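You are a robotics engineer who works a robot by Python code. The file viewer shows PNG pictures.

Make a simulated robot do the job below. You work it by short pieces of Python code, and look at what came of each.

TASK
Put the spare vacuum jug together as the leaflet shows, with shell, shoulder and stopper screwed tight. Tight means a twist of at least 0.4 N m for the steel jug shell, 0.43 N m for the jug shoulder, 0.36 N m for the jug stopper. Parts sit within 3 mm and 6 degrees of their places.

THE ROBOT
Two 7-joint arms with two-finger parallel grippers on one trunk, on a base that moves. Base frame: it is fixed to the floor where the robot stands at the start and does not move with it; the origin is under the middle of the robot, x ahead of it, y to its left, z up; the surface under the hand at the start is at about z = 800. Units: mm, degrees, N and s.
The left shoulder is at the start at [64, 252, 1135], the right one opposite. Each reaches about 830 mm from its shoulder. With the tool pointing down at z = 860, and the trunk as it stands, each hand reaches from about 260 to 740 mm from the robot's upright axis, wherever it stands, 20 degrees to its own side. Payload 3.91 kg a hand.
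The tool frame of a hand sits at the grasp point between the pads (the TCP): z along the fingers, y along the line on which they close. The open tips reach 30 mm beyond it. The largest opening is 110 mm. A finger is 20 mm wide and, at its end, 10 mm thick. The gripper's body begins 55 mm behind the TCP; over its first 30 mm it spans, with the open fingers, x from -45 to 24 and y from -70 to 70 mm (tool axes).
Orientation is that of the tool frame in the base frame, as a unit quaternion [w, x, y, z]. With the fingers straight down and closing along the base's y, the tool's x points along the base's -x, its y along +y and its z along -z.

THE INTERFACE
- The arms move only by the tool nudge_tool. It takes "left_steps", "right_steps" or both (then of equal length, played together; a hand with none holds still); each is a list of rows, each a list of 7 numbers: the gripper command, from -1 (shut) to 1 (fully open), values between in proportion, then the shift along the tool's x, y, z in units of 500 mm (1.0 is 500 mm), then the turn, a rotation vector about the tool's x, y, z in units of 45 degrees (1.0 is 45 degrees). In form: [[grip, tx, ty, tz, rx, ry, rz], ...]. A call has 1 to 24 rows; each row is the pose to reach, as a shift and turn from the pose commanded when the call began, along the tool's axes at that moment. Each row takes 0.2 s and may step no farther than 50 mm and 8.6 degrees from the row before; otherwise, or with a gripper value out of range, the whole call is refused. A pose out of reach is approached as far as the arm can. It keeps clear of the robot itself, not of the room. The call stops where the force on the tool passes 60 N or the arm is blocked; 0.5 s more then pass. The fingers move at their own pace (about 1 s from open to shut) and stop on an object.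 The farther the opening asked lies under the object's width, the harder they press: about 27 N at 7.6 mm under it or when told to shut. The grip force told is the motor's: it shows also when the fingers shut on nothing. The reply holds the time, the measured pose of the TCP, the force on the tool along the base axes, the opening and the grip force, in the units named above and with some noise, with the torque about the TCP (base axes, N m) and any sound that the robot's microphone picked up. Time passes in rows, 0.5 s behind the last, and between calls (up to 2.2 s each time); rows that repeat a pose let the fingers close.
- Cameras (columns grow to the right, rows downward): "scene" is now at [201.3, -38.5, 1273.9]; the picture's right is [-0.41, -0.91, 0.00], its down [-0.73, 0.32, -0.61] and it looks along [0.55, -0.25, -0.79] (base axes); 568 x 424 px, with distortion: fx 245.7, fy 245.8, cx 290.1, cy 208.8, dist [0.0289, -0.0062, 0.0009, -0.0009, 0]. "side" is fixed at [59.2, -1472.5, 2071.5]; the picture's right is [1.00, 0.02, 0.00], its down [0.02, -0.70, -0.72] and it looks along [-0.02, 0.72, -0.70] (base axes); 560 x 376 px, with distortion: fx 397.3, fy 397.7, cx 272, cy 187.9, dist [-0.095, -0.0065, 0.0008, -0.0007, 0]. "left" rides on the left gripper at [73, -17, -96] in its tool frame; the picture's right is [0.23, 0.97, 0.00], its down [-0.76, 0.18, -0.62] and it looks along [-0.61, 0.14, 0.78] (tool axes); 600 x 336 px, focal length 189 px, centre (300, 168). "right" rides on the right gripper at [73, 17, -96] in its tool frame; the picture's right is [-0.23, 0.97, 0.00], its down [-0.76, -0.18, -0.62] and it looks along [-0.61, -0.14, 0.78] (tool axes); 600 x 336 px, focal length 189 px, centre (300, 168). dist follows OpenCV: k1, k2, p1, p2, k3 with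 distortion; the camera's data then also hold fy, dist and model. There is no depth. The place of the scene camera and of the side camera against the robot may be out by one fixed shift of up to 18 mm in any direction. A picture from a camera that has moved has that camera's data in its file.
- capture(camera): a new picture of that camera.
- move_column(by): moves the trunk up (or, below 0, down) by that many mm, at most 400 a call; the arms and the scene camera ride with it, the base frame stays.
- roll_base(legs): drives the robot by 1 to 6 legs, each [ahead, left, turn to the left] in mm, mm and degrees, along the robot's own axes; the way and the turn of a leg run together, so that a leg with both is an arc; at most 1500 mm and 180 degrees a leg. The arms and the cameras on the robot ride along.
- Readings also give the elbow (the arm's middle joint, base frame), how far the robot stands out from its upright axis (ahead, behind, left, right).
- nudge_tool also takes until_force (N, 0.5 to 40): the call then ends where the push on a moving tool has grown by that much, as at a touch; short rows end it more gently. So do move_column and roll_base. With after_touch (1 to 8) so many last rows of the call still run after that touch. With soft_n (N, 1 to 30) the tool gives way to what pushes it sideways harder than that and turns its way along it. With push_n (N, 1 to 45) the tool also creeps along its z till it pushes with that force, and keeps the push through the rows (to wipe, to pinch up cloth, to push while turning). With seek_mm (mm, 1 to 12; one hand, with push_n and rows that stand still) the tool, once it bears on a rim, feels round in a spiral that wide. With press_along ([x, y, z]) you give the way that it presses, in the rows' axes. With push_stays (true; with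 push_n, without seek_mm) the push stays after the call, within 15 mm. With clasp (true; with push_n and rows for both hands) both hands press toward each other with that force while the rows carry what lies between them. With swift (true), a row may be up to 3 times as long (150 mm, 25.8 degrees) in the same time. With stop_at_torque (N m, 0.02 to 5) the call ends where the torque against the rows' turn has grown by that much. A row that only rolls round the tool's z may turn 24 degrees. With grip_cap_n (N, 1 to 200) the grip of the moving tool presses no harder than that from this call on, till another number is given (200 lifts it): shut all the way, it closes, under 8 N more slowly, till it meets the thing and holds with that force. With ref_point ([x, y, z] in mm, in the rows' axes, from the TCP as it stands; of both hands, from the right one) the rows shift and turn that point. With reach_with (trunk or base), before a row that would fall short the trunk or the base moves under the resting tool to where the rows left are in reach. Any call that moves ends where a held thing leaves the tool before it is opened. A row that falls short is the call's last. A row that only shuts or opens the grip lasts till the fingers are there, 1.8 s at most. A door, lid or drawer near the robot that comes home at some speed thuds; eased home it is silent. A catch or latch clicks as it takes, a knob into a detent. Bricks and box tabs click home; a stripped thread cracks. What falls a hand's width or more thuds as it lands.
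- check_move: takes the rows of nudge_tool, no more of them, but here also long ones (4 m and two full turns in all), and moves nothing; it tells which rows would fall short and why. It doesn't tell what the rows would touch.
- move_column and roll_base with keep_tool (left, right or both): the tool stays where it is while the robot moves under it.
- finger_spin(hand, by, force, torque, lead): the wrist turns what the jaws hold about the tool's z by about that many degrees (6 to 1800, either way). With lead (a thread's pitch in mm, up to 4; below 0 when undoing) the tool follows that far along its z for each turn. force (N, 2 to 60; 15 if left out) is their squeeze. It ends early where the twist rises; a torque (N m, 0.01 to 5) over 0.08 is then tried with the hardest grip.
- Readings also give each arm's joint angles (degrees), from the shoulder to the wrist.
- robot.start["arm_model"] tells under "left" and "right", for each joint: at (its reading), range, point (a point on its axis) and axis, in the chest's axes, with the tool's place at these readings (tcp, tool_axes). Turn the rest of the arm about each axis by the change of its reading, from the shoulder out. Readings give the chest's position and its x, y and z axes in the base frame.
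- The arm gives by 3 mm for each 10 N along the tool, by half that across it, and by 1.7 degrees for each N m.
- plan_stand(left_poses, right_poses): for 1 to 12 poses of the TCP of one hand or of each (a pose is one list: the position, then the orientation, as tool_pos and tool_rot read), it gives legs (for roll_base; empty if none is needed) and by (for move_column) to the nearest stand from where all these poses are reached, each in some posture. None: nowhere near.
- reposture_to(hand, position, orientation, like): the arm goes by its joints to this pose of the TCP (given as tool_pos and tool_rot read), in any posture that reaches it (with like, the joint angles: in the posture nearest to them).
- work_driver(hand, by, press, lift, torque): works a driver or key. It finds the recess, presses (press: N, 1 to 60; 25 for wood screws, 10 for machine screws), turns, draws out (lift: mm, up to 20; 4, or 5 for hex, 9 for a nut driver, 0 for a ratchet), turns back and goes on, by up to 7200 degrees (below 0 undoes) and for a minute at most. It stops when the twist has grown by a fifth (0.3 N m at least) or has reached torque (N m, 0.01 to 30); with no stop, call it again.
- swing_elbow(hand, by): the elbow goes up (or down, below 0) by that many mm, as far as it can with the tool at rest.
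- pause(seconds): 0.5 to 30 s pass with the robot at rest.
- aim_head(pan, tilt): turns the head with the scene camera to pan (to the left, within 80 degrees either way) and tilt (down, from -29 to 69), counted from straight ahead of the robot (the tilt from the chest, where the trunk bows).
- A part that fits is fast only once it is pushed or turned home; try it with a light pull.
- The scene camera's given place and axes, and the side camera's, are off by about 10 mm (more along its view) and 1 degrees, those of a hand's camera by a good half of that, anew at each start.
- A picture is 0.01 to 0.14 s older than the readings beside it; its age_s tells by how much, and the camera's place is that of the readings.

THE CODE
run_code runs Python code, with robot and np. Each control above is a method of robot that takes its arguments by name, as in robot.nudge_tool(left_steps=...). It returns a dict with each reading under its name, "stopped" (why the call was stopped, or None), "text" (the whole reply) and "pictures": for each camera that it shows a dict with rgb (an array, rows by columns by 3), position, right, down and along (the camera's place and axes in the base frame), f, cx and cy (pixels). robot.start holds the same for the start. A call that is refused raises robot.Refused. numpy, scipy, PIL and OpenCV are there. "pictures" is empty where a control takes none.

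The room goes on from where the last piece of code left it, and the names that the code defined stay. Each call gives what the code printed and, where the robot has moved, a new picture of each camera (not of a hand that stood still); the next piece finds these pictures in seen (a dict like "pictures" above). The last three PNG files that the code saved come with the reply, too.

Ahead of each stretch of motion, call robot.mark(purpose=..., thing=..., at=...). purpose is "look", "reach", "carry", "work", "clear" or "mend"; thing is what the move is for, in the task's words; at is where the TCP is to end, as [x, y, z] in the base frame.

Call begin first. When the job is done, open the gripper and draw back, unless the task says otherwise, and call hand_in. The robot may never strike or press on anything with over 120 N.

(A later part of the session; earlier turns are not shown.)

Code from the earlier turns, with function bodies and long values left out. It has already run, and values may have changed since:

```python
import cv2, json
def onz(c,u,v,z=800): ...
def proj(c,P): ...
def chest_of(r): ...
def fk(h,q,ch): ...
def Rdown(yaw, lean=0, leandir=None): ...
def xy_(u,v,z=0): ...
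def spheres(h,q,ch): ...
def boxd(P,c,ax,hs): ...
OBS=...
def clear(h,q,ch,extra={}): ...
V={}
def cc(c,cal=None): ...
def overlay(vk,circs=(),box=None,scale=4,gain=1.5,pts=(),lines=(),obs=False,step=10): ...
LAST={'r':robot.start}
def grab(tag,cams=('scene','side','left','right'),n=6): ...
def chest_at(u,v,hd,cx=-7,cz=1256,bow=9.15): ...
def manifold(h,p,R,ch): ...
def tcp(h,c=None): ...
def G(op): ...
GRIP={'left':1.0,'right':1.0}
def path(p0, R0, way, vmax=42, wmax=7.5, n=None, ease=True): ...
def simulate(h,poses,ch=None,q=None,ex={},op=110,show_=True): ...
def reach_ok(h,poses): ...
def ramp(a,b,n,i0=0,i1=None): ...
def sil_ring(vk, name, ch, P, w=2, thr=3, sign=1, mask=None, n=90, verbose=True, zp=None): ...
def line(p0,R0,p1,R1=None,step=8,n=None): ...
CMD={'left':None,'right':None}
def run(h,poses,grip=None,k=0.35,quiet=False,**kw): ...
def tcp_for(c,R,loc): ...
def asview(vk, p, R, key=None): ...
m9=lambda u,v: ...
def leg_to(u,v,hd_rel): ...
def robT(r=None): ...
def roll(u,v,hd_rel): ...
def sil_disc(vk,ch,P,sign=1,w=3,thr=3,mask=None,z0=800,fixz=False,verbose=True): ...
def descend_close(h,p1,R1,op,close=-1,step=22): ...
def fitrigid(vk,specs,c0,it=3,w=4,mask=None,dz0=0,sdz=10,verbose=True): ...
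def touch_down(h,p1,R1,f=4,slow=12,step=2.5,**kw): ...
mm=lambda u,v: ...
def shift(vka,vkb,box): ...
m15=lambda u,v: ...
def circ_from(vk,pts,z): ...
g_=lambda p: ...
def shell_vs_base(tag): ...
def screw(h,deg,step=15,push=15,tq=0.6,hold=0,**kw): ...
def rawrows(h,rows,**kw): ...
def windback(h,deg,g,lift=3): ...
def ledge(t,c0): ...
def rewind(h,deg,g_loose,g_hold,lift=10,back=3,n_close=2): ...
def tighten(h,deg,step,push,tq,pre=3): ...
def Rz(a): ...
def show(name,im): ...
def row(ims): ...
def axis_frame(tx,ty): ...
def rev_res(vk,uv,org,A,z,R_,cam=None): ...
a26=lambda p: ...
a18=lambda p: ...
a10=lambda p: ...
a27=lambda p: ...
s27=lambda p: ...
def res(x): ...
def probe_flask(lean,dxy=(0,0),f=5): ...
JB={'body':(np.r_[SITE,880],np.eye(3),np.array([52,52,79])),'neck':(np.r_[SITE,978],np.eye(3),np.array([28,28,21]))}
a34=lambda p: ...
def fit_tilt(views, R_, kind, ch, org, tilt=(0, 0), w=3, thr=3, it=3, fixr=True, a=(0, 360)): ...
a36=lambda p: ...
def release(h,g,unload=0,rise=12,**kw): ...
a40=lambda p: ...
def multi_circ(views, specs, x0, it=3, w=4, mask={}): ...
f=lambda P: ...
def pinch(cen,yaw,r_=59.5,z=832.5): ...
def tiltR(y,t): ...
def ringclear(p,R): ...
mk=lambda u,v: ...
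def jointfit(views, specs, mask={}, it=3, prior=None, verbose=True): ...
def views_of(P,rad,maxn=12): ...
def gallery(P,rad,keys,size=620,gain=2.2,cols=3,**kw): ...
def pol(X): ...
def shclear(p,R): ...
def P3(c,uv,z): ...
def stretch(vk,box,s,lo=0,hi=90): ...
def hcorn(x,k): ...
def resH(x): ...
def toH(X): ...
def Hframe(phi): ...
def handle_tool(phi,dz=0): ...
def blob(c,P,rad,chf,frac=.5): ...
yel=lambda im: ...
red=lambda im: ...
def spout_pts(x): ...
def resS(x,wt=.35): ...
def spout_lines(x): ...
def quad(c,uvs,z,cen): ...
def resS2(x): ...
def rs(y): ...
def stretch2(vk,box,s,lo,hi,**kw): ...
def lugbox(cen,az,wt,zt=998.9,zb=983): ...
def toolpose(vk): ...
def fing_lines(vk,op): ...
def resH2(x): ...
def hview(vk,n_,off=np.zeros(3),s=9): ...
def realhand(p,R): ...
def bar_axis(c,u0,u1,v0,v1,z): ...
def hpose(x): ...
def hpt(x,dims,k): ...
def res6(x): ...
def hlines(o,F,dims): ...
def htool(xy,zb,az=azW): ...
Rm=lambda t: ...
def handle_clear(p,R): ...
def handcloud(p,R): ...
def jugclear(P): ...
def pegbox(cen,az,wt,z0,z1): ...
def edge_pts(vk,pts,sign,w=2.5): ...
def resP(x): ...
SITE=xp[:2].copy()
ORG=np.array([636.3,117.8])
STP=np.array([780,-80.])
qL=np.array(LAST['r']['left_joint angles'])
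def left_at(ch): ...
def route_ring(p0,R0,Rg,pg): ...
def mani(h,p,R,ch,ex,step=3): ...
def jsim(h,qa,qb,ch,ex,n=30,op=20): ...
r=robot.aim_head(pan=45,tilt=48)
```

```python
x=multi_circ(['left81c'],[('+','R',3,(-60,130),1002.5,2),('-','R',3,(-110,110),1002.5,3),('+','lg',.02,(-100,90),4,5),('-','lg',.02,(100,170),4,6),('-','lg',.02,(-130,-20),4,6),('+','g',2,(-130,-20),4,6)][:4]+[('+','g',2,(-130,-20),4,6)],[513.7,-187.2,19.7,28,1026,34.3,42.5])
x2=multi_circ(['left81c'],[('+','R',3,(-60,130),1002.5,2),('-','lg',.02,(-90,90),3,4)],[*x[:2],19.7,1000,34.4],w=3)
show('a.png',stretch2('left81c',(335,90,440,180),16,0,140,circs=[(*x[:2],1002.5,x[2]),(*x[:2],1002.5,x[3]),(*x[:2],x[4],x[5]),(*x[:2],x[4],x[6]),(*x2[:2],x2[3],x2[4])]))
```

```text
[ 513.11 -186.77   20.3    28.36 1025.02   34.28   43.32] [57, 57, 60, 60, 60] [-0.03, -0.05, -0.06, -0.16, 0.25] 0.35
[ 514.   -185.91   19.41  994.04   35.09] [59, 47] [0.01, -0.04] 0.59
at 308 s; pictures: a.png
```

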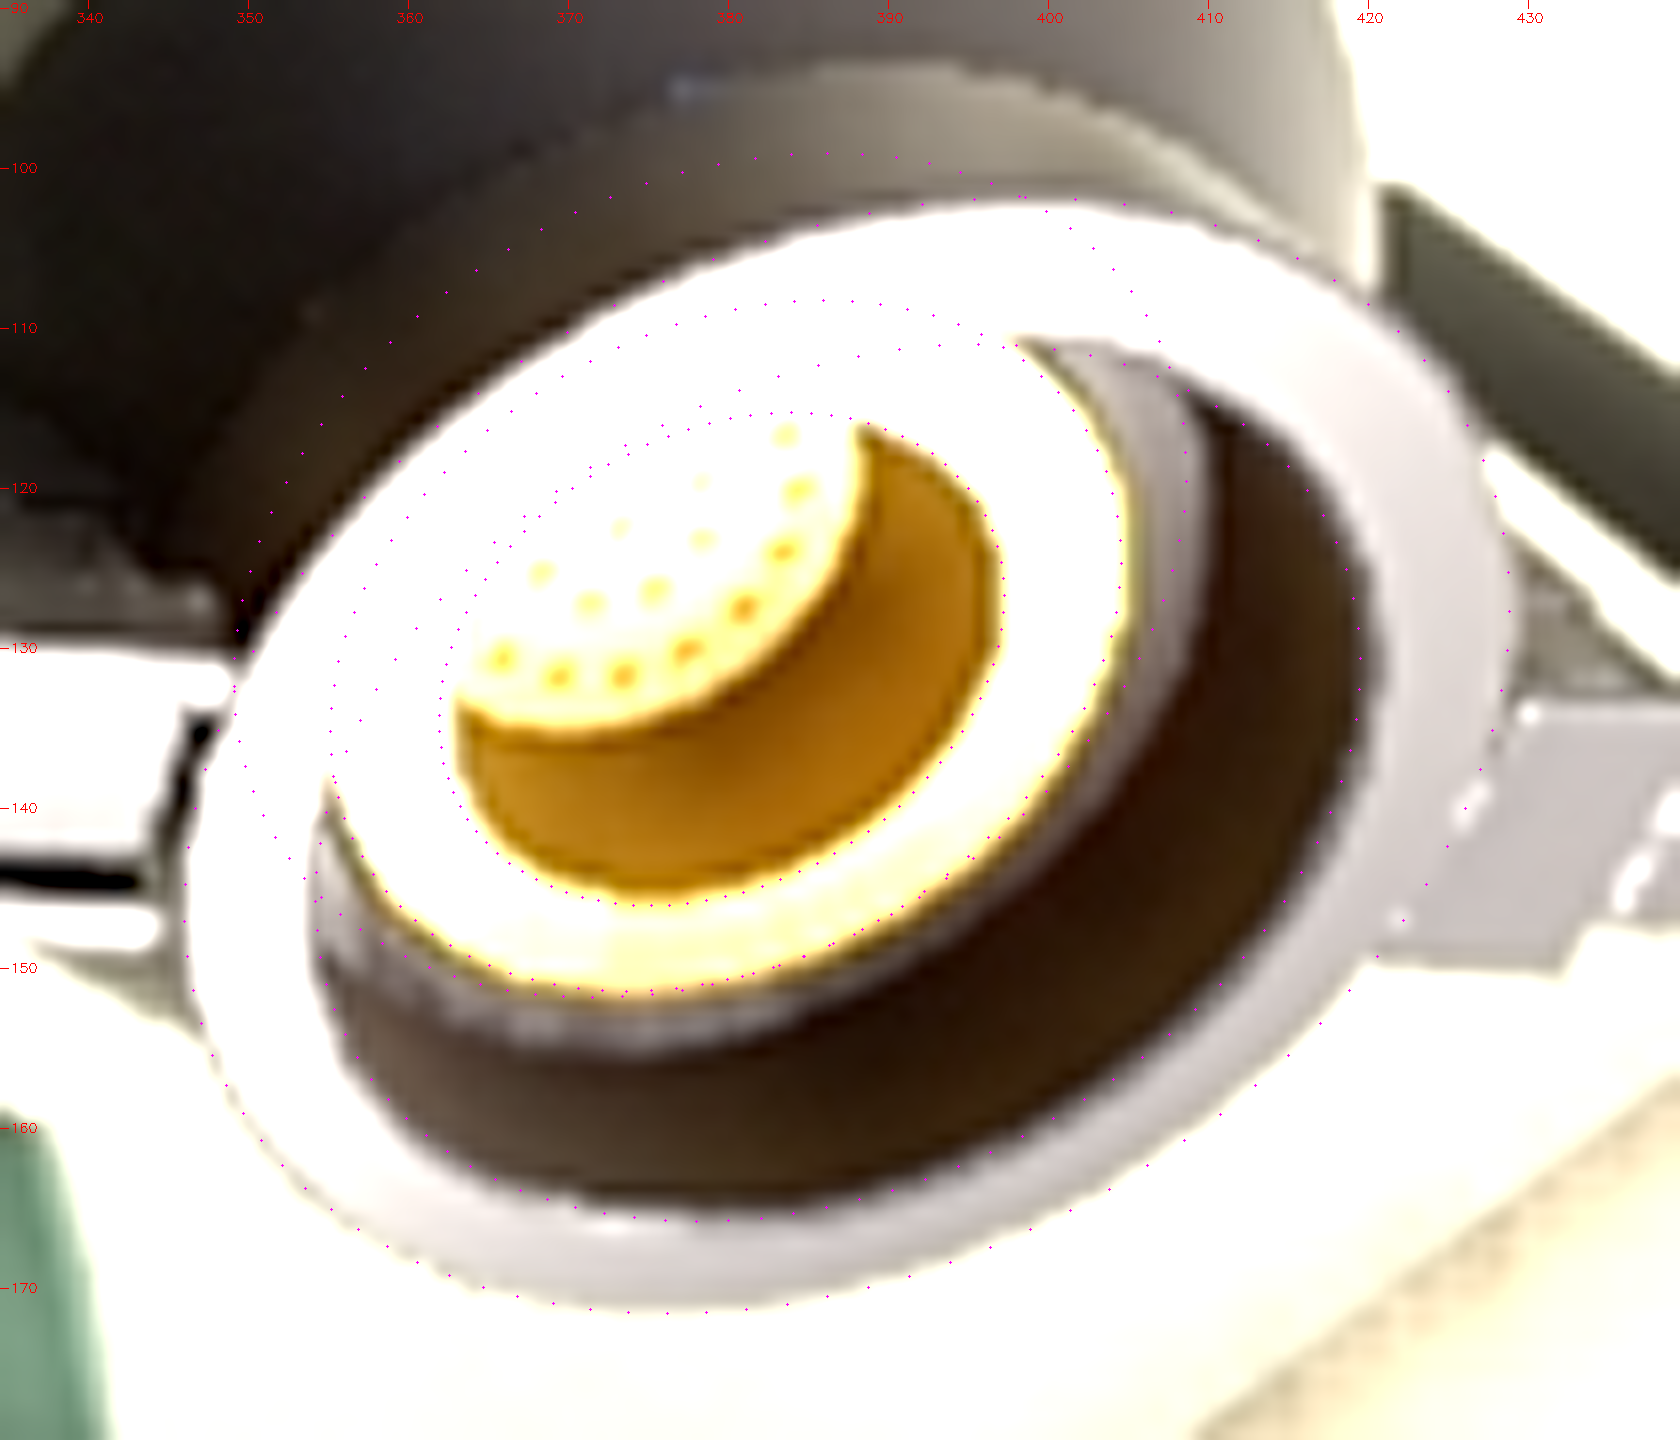

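```python
c=cc(V['left81c']);S0=np.array([513.1,-186.8])
for uv in [(410.3,120),(408.5,132),(403,142),(395,149),(385,153.7),(373,155.8),(362,154.3),(355.5,150)]:
    print(uv,[round(np.linalg.norm(onz(c,*uv,z)[:2]-S0),1) for z in (1002,1000,998,996)])
ks=[x[1] for x in views_of((*SITE,1002),45,9)];print(ks)
show('a.png',gallery((*SITE,1010),48,ks[:6],gain=2.5))
```

```text
(410.3, 120) [np.float64(35.0), np.float64(35.7), np.float64(36.5), np.float64(37.4)]
(408.5, 132) [np.float64(35.2), np.float64(36.5), np.float64(37.8), np.float64(39.1)]
(403, 142) [np.float64(36.3), np.float64(37.9), np.float64(39.5), np.float64(41.2)]
(395, 149) [np.float64(36.4), np.float64(38.1), np.float64(39.8), np.float64(41.6)]
(385, 153.7) [np.float64(35.8), np.float64(37.5), np.float64(39.2), np.float64(40.9)]
(373, 155.8) [np.float64(35.5), np.float64(36.9), np.float64(38.4), np.float64(39.8)]
(362, 154.3) [np.float64(35.9), np.float64(36.9), np.float64(37.9), np.float64(39.0)]
(355.5, 150) [np.float64(35.4), np.float64(35.9), np.float64(36.5), np.float64(37.2)]
['right79', 'right37c', 'right34c', 'right36c', 'right35c', 'right76c', 'right54c', 'right53c', 'right55c']
at 308 s; pictures: a.png
```

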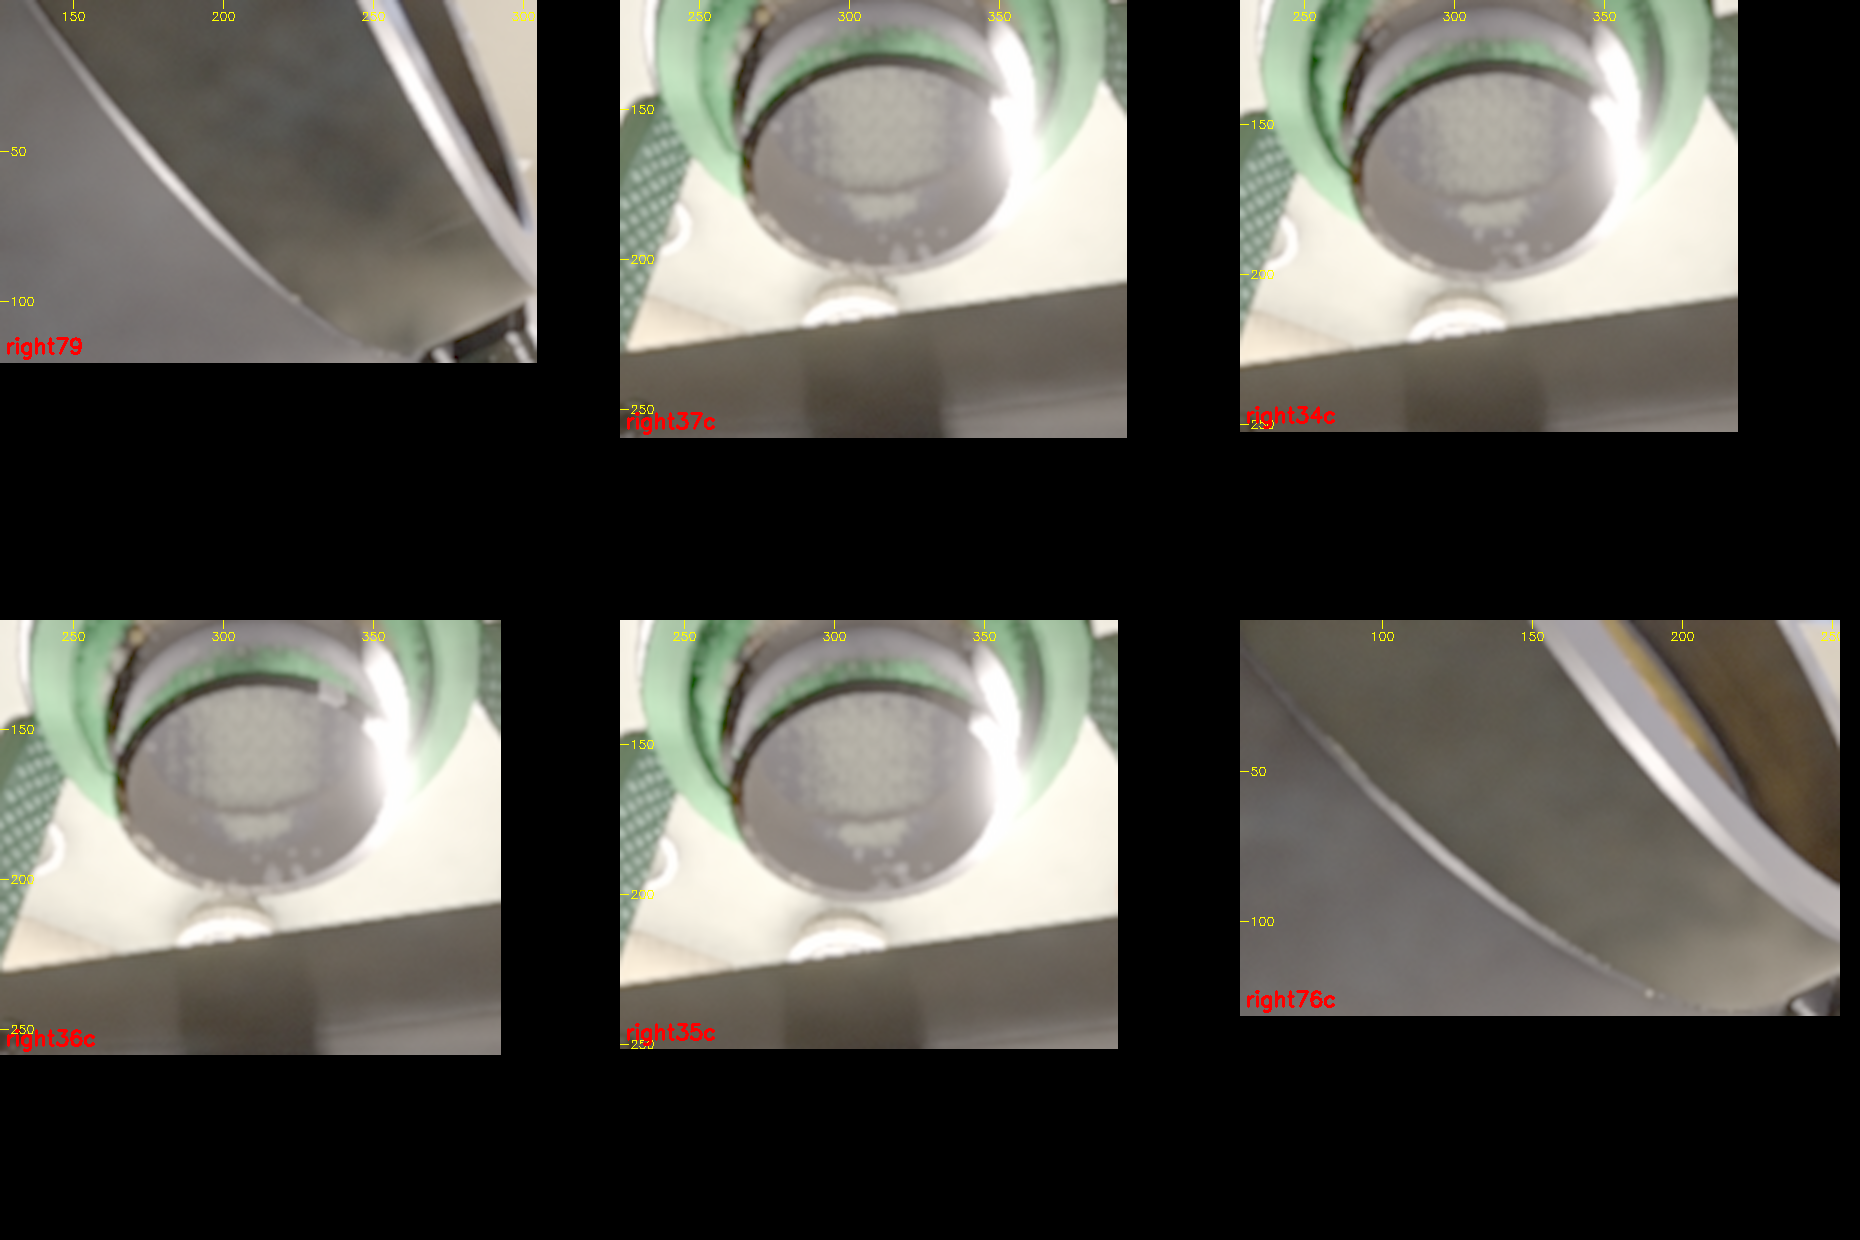

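```python
def boxlines(b):
    c_,A,hs=b;L=[]
    for i in range(3):
        j,k=[x for x in range(3) if x!=i]
        for sj in(-1,1):
            for sk in(-1,1):
                o=c_+sj*hs[j]*A[j]+sk*hs[k]*A[k];L.append(np.array([o-hs[i]*A[i],o+hs[i]*A[i]]))
    return L
gl=[np.array([xy_(u,590,800),xy_(u,1030,800)]) for u in (150,200,250)]
show('a.png',overlay('side80',box=(325,65,425,185),scale=12,gain=2,lines=boxlines(OBS['leaflet'])+gl))
show('b.png',row([overlay('right26c',box=(300,0,600,215),scale=3,gain=1.2,lines=gl),overlay('left5',box=(0,0,600,215),scale=2,gain=1.2,lines=gl)]))
```

```text
at 308 s; pictures: a.png, b.png
```

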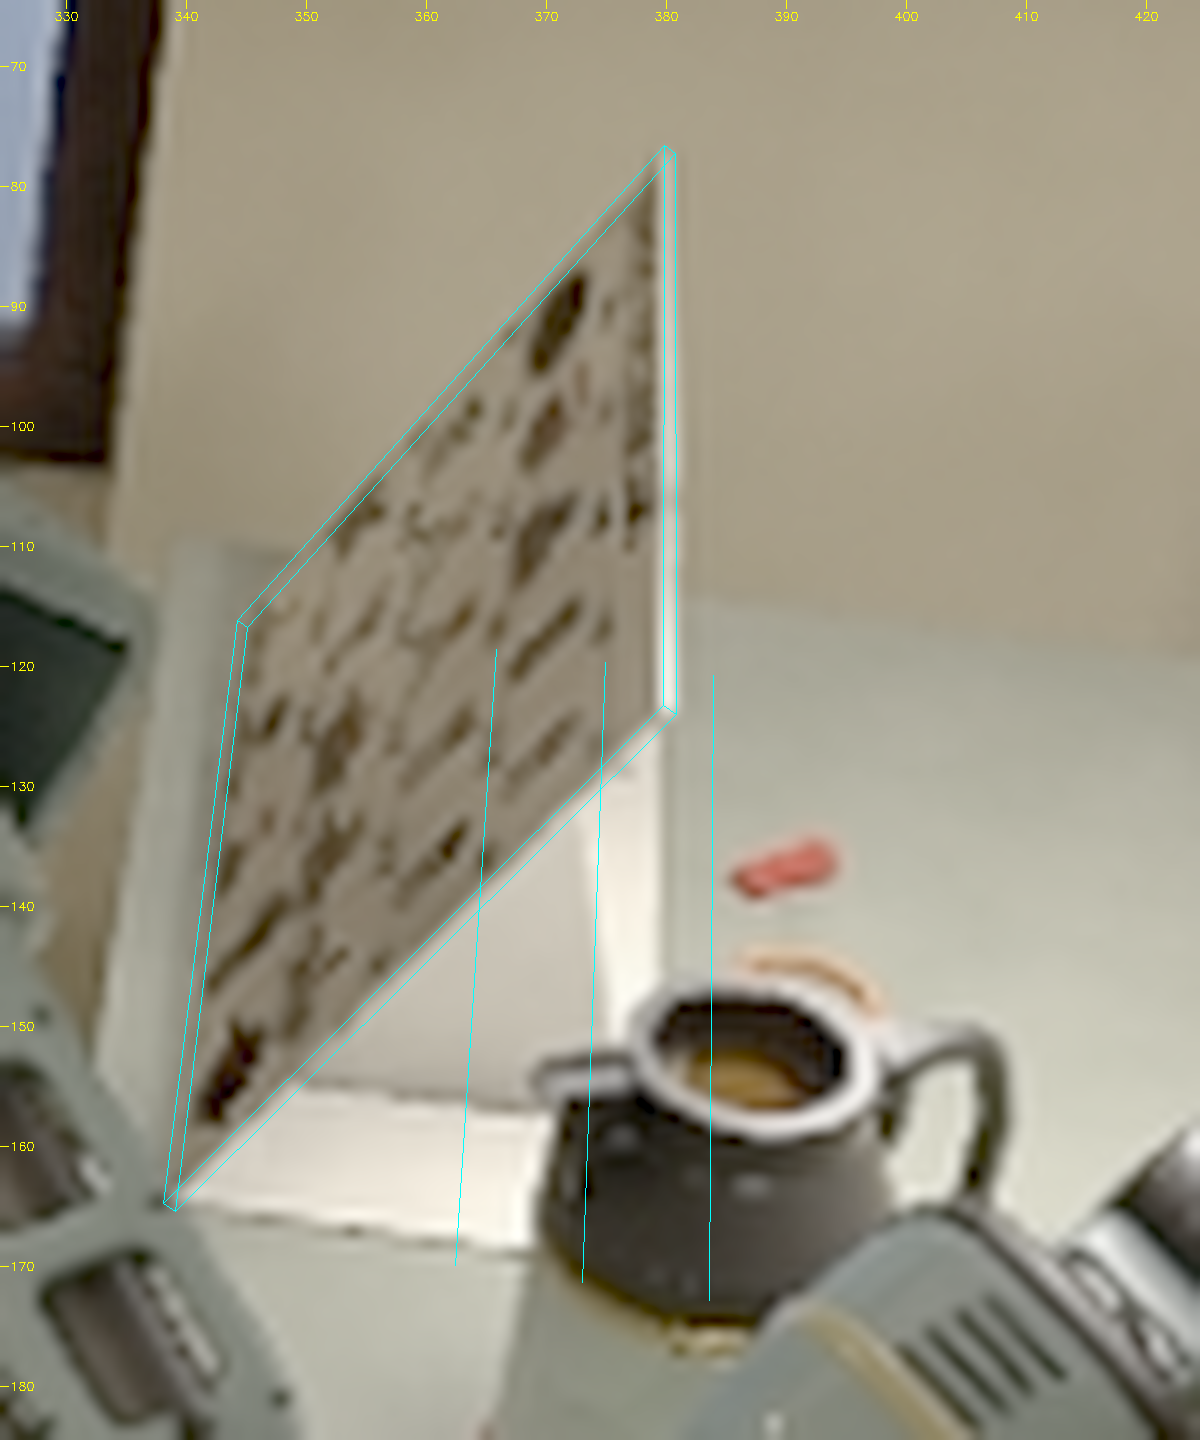

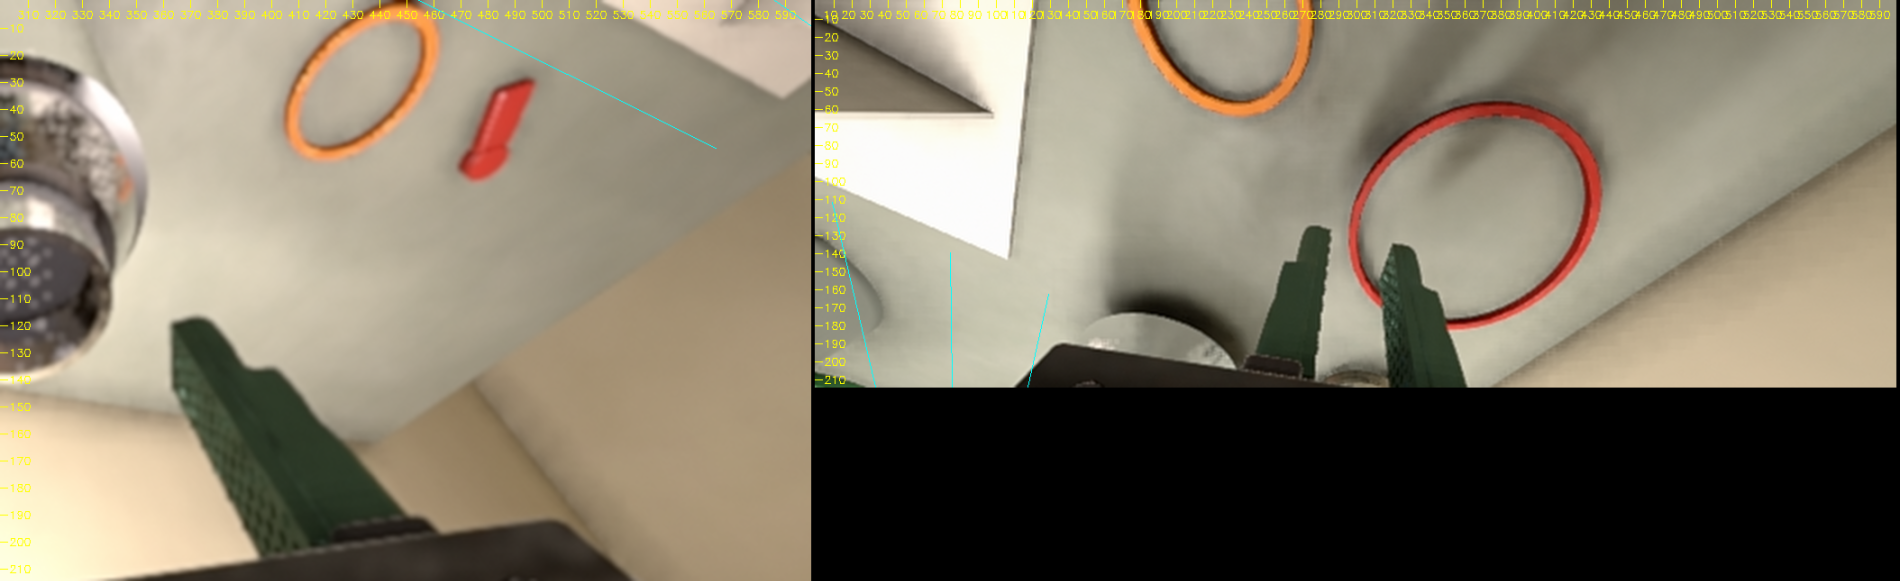

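```python
SITE=np.array([513.3,-186.9])
p0,R0=CMD['left'];Rg=Rdown(-82,-3,-11);pg=tcp_for(np.r_[ORG,802],Rg,np.array([0,0,29.]));ph=pg+[6,-1,102]
P=path(p0,R0,[(xy_(252,545,1085),Rdown(-82)),(xy_(300,685,1020),Rg),(ph,Rg)],vmax=38)
q=simulate('left',P,ex=JB,op=20)
if reach_ok('left',P):
    r=run('left',P,ramp(GRIP['left'],G(22),len(P)))
```

```text
rows 14 end q [  90.  105. -107.  106.   87.  -67.  -24.] elbow [ 486.  338. 1255.] {'leaflet': (38, 11), 'cabinet': (27, 5), 'wall': (165, 9), 'counter': (102, 13), 'body': (83, 5), 'neck': (34, 3), 'handle': (49, 3), 'spout': (47, 1)}
t 311.8 left tcp [645.5 113.4 932.8] err [ 1.7 -3.1 -0.2] [ 0.1 -0.   0.1] rd-cam [-0.3  1.7  1. ]
  F [0.1, 0.4, -0.3] T [0.0, 0.0, -0.01] open 22.8 grip 0.0 q [90, 104, -107, 105, 88, -67, -24] elbow [485, 337, 1256]
  | left joints allow a turn about the tool's z of: [140.0, -190.0]
at 312 s; pictures: scene, left, side
```

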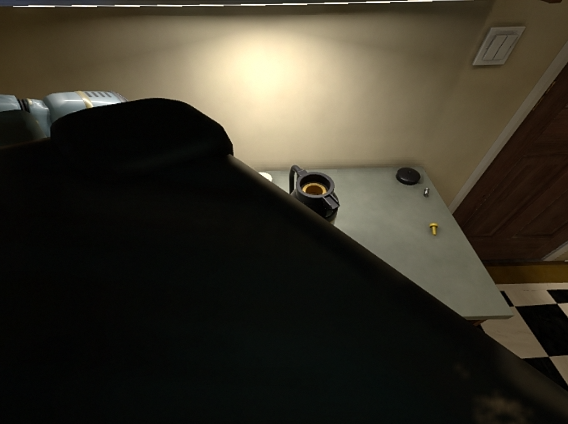

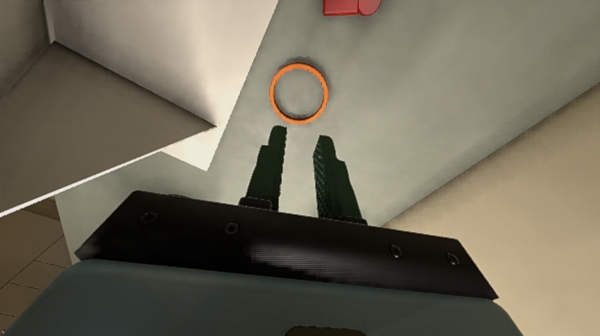

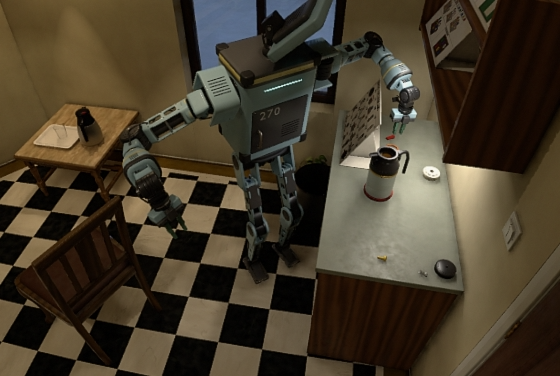

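```python
grab('82',('side','left'))
xo=sil_ring('left82','org','red',[*ORG,800,805,28.6,34],zp=(800,.05))
show('a.png',overlay('left82',[(*xo[:2],xo[3],xo[4]),(*xo[:2],xo[3],xo[5]),(*xo[:2],800,xo[4]),(*xo[:2],800,xo[5])],(255,0,390,135),11,1.3))
c=cc(V['side82']);box=(325,15,440,145);s=11
im=overlay('side82',box=box,scale=s,gain=2,lines=boxlines(OBS['leaflet']))
for P_,r_ in spheres('left',np.array(LAST['r']['left_joint angles']),chest_of(LAST['r'])):
    uv=proj(c,P_)[0];rr=np.linalg.norm(proj(c,P_+r_*np.array(c['right']))[0]-uv)
    cv2.circle(im,tuple(np.round((uv-box[:2]+.5)*s-.5).astype(int).tolist()),int(rr*s),(255,0,255),1)
show('b.png',im)
```

```text
org [636.41 115.67 800.   802.44  29.11  34.06] n [28, 59, 57, 31] rms 0.12
at 312 s; pictures: a.png, b.png
```

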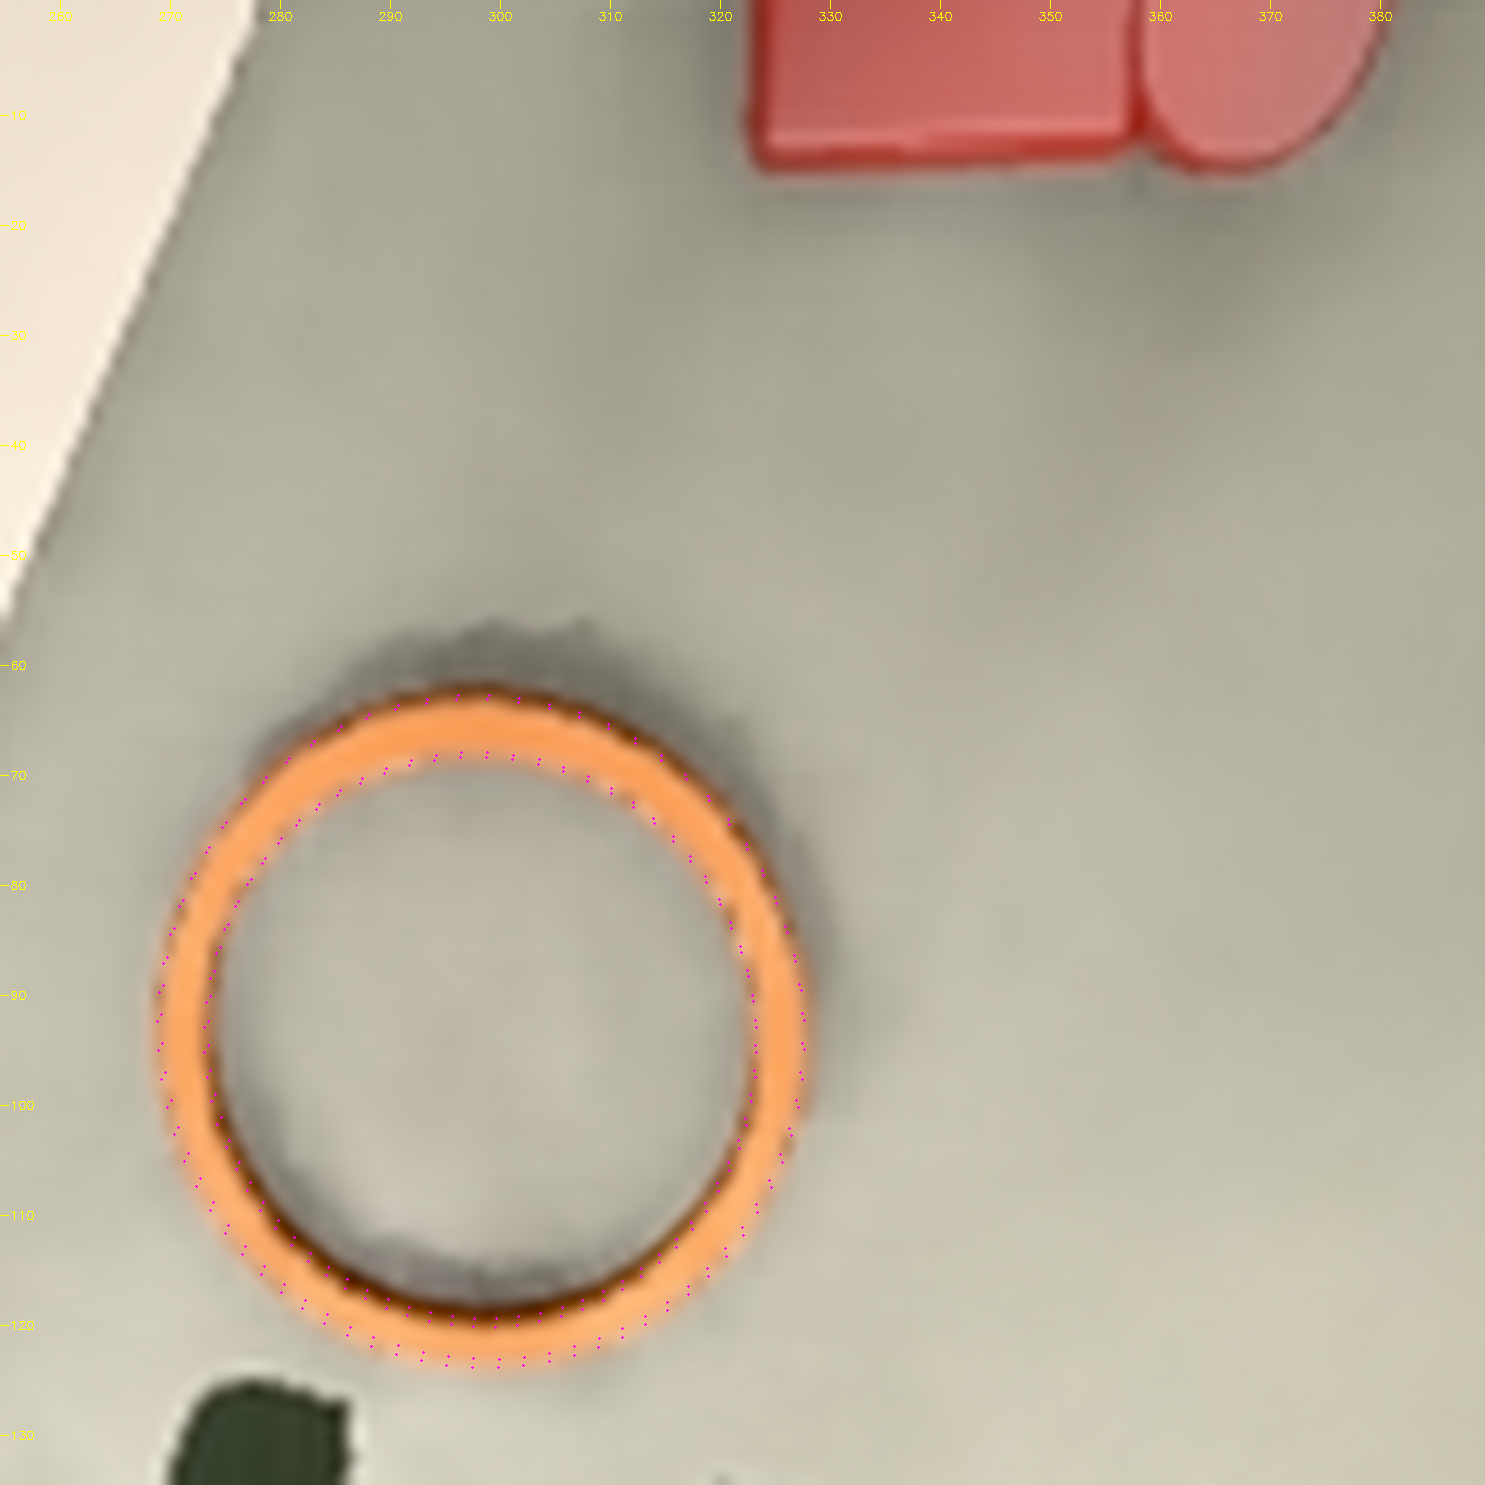

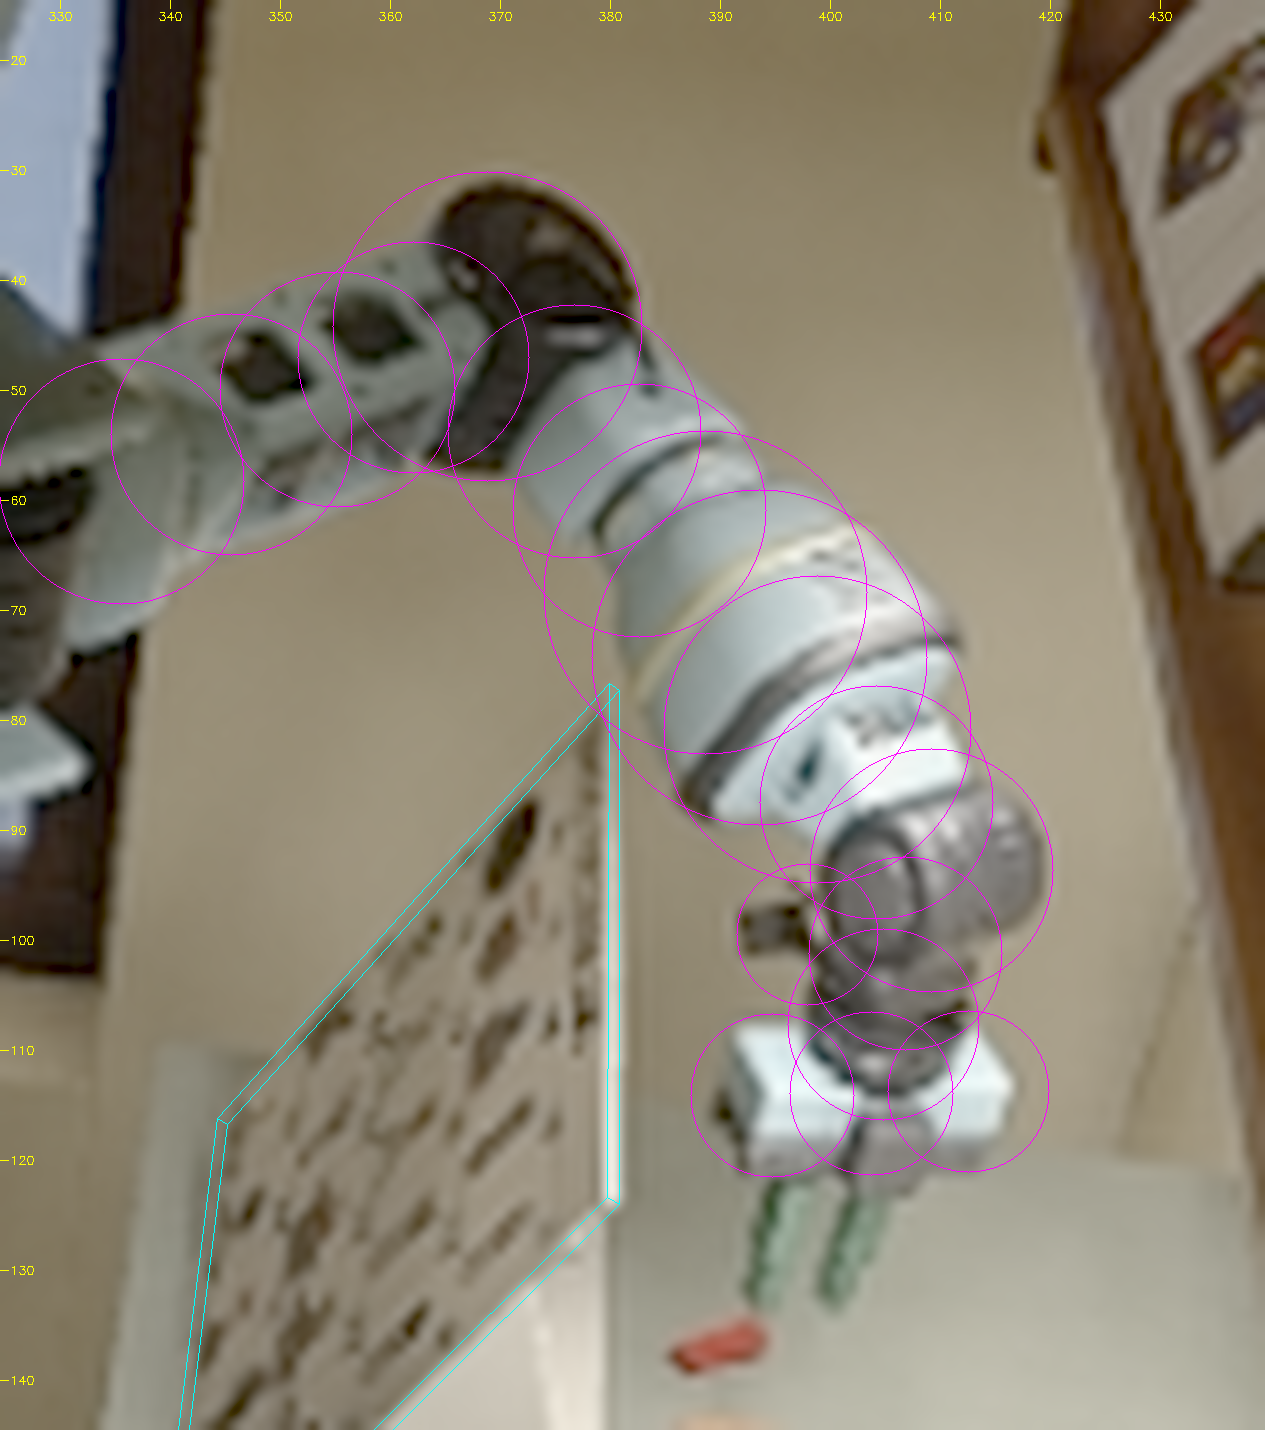

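```python
def fit_band(vk,x0,azc,it=3,chan_='red'):
    c=cc(V[vk]);x=np.array(x0,float)
    sp=[('-','R',(azc-50,azc+50),2,4),('-',chan_,(azc+100,azc+260),2,4),('+',chan_,(azc-50,azc+50),2,3),('+','R',(azc+120,azc+240),2,3),('+','B',(azc-45,azc+45),800.,4),('-','B',(azc+125,azc+235),800.,3)]
    return multi_circ([vk],[(k,ch,2,a,z,r) for k,ch,a,z,r in sp],x0,w=2)
o=V['left82']['position'];azc=np.degrees(np.arctan2(*(o[:2]-xo[:2])[::-1]));print(azc)
xb=fit_band('left82',[*xo[:2],805,29,34],azc)
o=V['left5']['position'];xb5=fit_band('left5',[*ORG,805,29,34],np.degrees(np.arctan2(*(o[:2]-ORG)[::-1])))
show('a.png',stretch2('left82',(262,52,336,130),20,0,255,circs=[(*xb[:2],xb[2],xb[3]),(*xb[:2],xb[2],xb[4]),(*xb[:2],800,xb[3]),(*xb[:2],800,xb[4])]))
def cone_clear(q,ch,h='left'):
    p,R,pts=fk(h,q,ch);el,wr=pts[3],pts[5];a=(wr-el)/np.linalg.norm(wr-el);e1=np.cross(a,[0,0,1.]);e1/=np.linalg.norm(e1);e2=np.cross(a,e1)
    th=np.radians(np.arange(0,360,10));ring=np.outer(np.cos(th),e1)+np.outer(np.sin(th),e2)
    Pp=np.vstack([el+(wr-el)*t+ring*np.interp(t,[0,.3,.5,.62,.72,.76,.8,1],[60,52,63,70,74,72,52,50]) for t in np.linspace(0,1,40)])
    return round(min(boxd(x,*OBS['leaflet']) for x in Pp))
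ch=chest_of(LAST['r']);pnow,Rnow=CMD['left']
pg=tcp_for(np.r_[xb[:2],802],Rg,np.array([0,0,29.]))
for q in sorted(manifold('left',pnow,Rnow,ch),key=lambda q:fk('left',q,ch)[2][3][2])[::2]:
    ez=fk('left',q,ch)[2][3][2]
    if ez<1245: continue
    q2=simulate('left',line(pnow,Rnow,pg,Rg,step=20),q=q,show_=False)
    print(q.round().astype(int).tolist(),round(ez),'cab',round(clear('left',q,ch)['cabinet']),'-> leaflet',round(clear('left',q2,ch)['leaflet']),cone_clear(q2,ch))
```

```text
101.07884413199335
[636.14 117.07 807.24  28.53  33.36] [60, 60, 60, 60, 56, 60] [-0.33, -0.02, -0.02, -0.08, 0.5, 0.11] 0.27
[636.34 117.8  805.91  28.73  33.64] [35, 29, 35, 29, 36, 30] [-0.54, 0.05, 0.05, -0.11, 0.33, 0.06] 0.34
[89, 104, -106, 106, 88, -67, -23] 1257 cab 107 -> leaflet -7 -1
[76, 104, -97, 106, 90, -63, -23] 1271 cab 101 -> leaflet -5 -2
[64, 104, -87, 106, 92, -60, -23] 1285 cab 96 -> leaflet -4 -2
[52, 104, -78, 106, 94, -57, -24] 1298 cab 90 -> leaflet -3 -2
[39, 105, -69, 106, 97, -54, -24] 1312 cab 83 -> leaflet -2 -1
[27, 107, -60, 106, 100, -50, -25] 1327 cab 76 -> leaflet 0 0
[15, 109, -52, 106, 104, -45, -26] 1343 cab 67 -> leaflet 1 2
[4, 113, -46, 106, 110, -40, -29] 1361 cab 57 -> leaflet 4 1
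[-6, 117, -42, 106, 118, -34, -33] 1378 cab 48 -> leaflet 12 6
[-14, 121, -40, 106, 128, -28, -40] 1391 cab 40 -> leaflet 23 17
[-20, 125, -39, 106, 139, -25, -48] 1400 cab 35 -> leaflet 26 21
[-24, 128, -39, 106, 151, -22, -57] 1404 cab 31 -> leaflet 28 23
[-28, 131, -40, 106, 162, -20, -67] 1407 cab 29 -> leaflet 28 24
at 312 s; pictures: a.png
```

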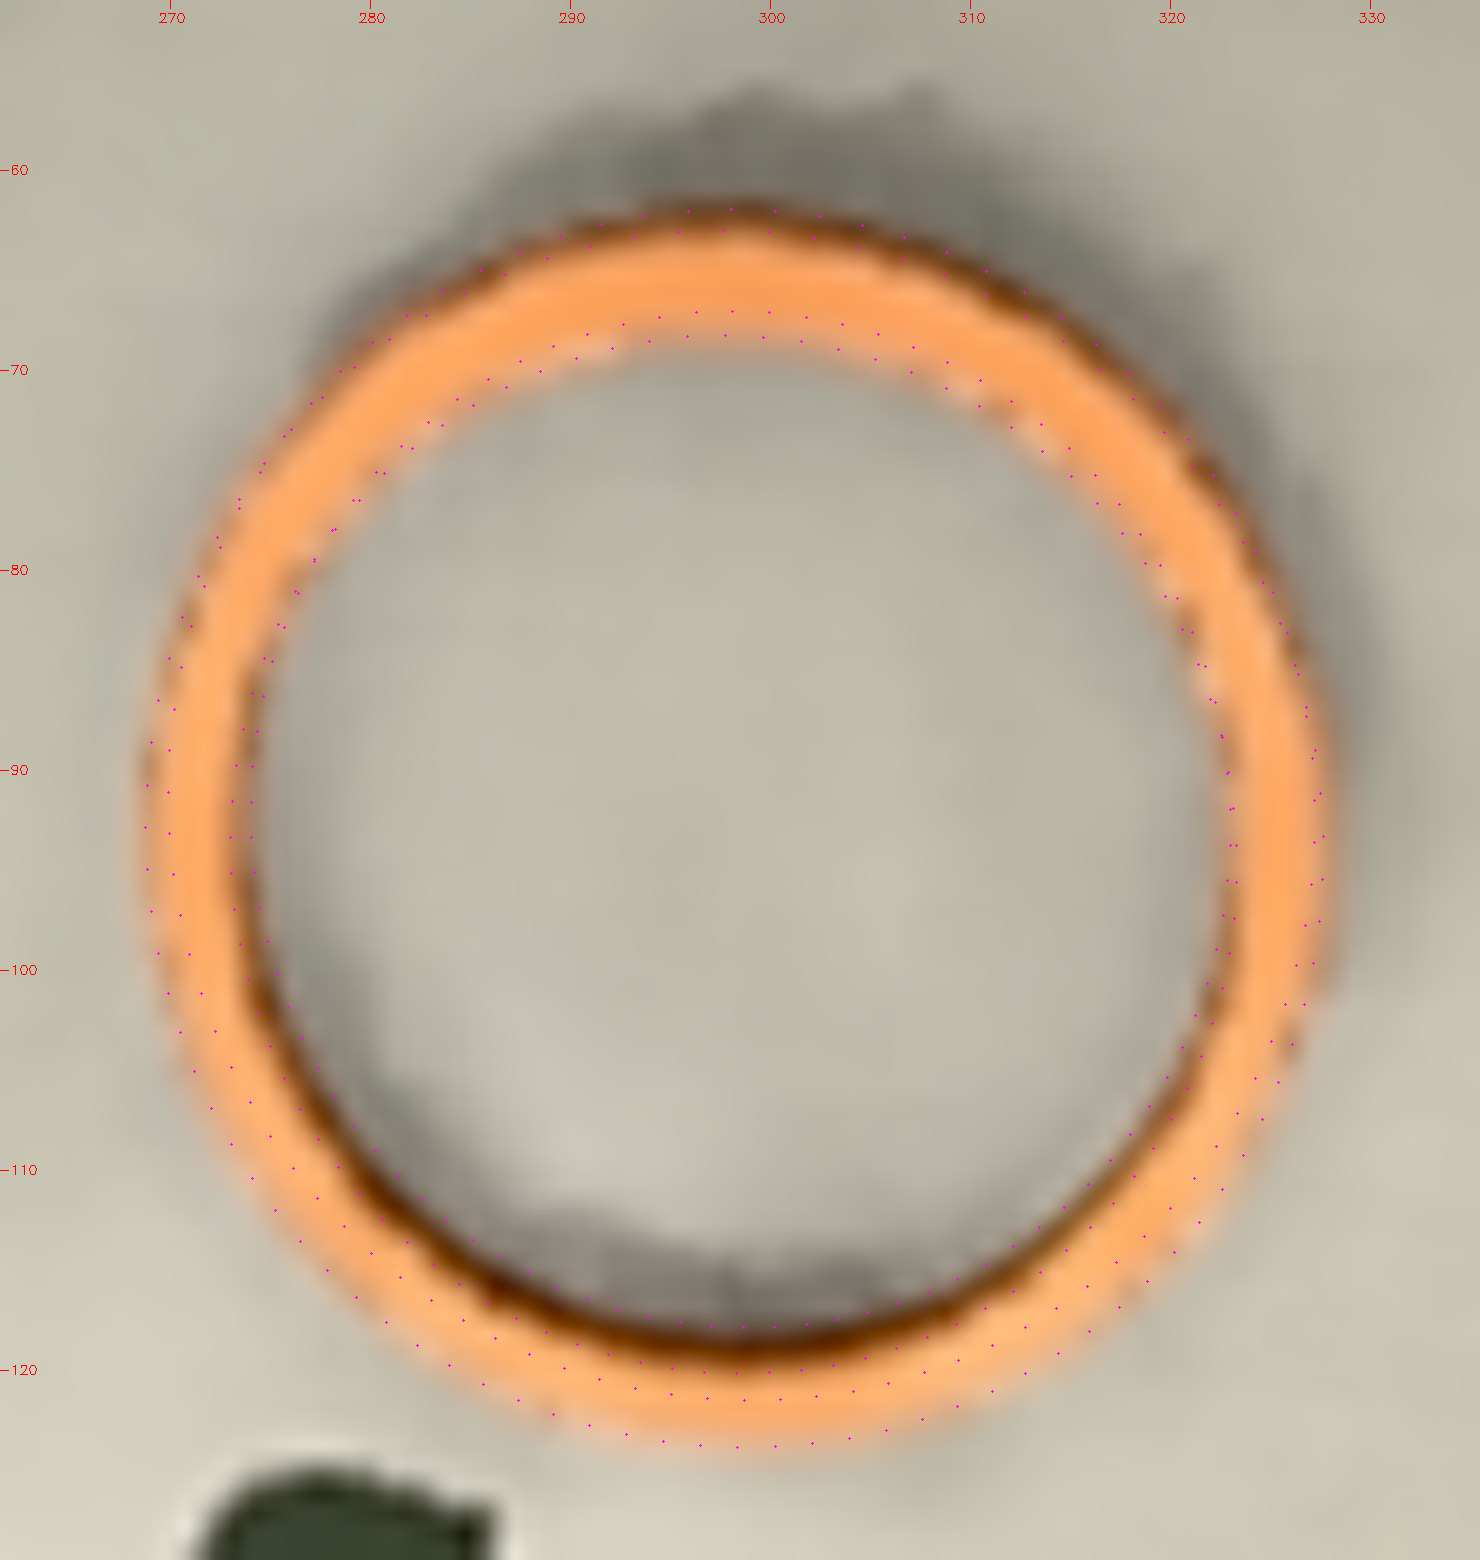

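```python
ORG=np.array([636.2,117.0])
r=robot.swing_elbow(hand='left',by=142);LAST['r']=r
print(r['stopped'],r['left_joint angles'],r['left_elbow'],r['left_tool_pos'],r['chest position']);print(r['text'].split('\n')[-2:])
p,R=tcp('left');print(p.round(1),CMD['left'][0].round(1))
Rg=Rdown(-82,-4,-11);pg=tcp_for(np.r_[ORG,802.5],Rg,np.array([0,0,29.]));print(pg)
ch=chest_of(r);P=path(p,R,[(pg+[0,0,22],Rg),(pg,Rg)],vmax=22)
q2=simulate('left',P,ex=JB,op=22);print(cone_clear(q2,ch))
```

```text
None [-12.3, 120.9, -40.5, 105.5, 126.8, -29.4, -38.9] [533.7, 205.3, 1392.2] [644.9, 115.5, 933.7] [16.5, -5.2, 1256.7]
['head pan, tilt: [45.0, 48.0]', 'stops so far: 1']
[645.3 113.9 932.6] [644.4 115.4 932.9]
[638.18577067 116.61400528 831.42935746]
rows 6 end q [-39. 109. -19.  96. 116. -25. -31.] elbow [ 558.  204. 1301.] {'leaflet': (24, 5), 'cabinet': (47, 0), 'wall': (172, 0), 'counter': (0, 5), 'body': (193, 0), 'neck': (209, 0), 'handle': (207, 0), 'spout': (273, 0)}
18
at 315 s; pictures: scene, side
```

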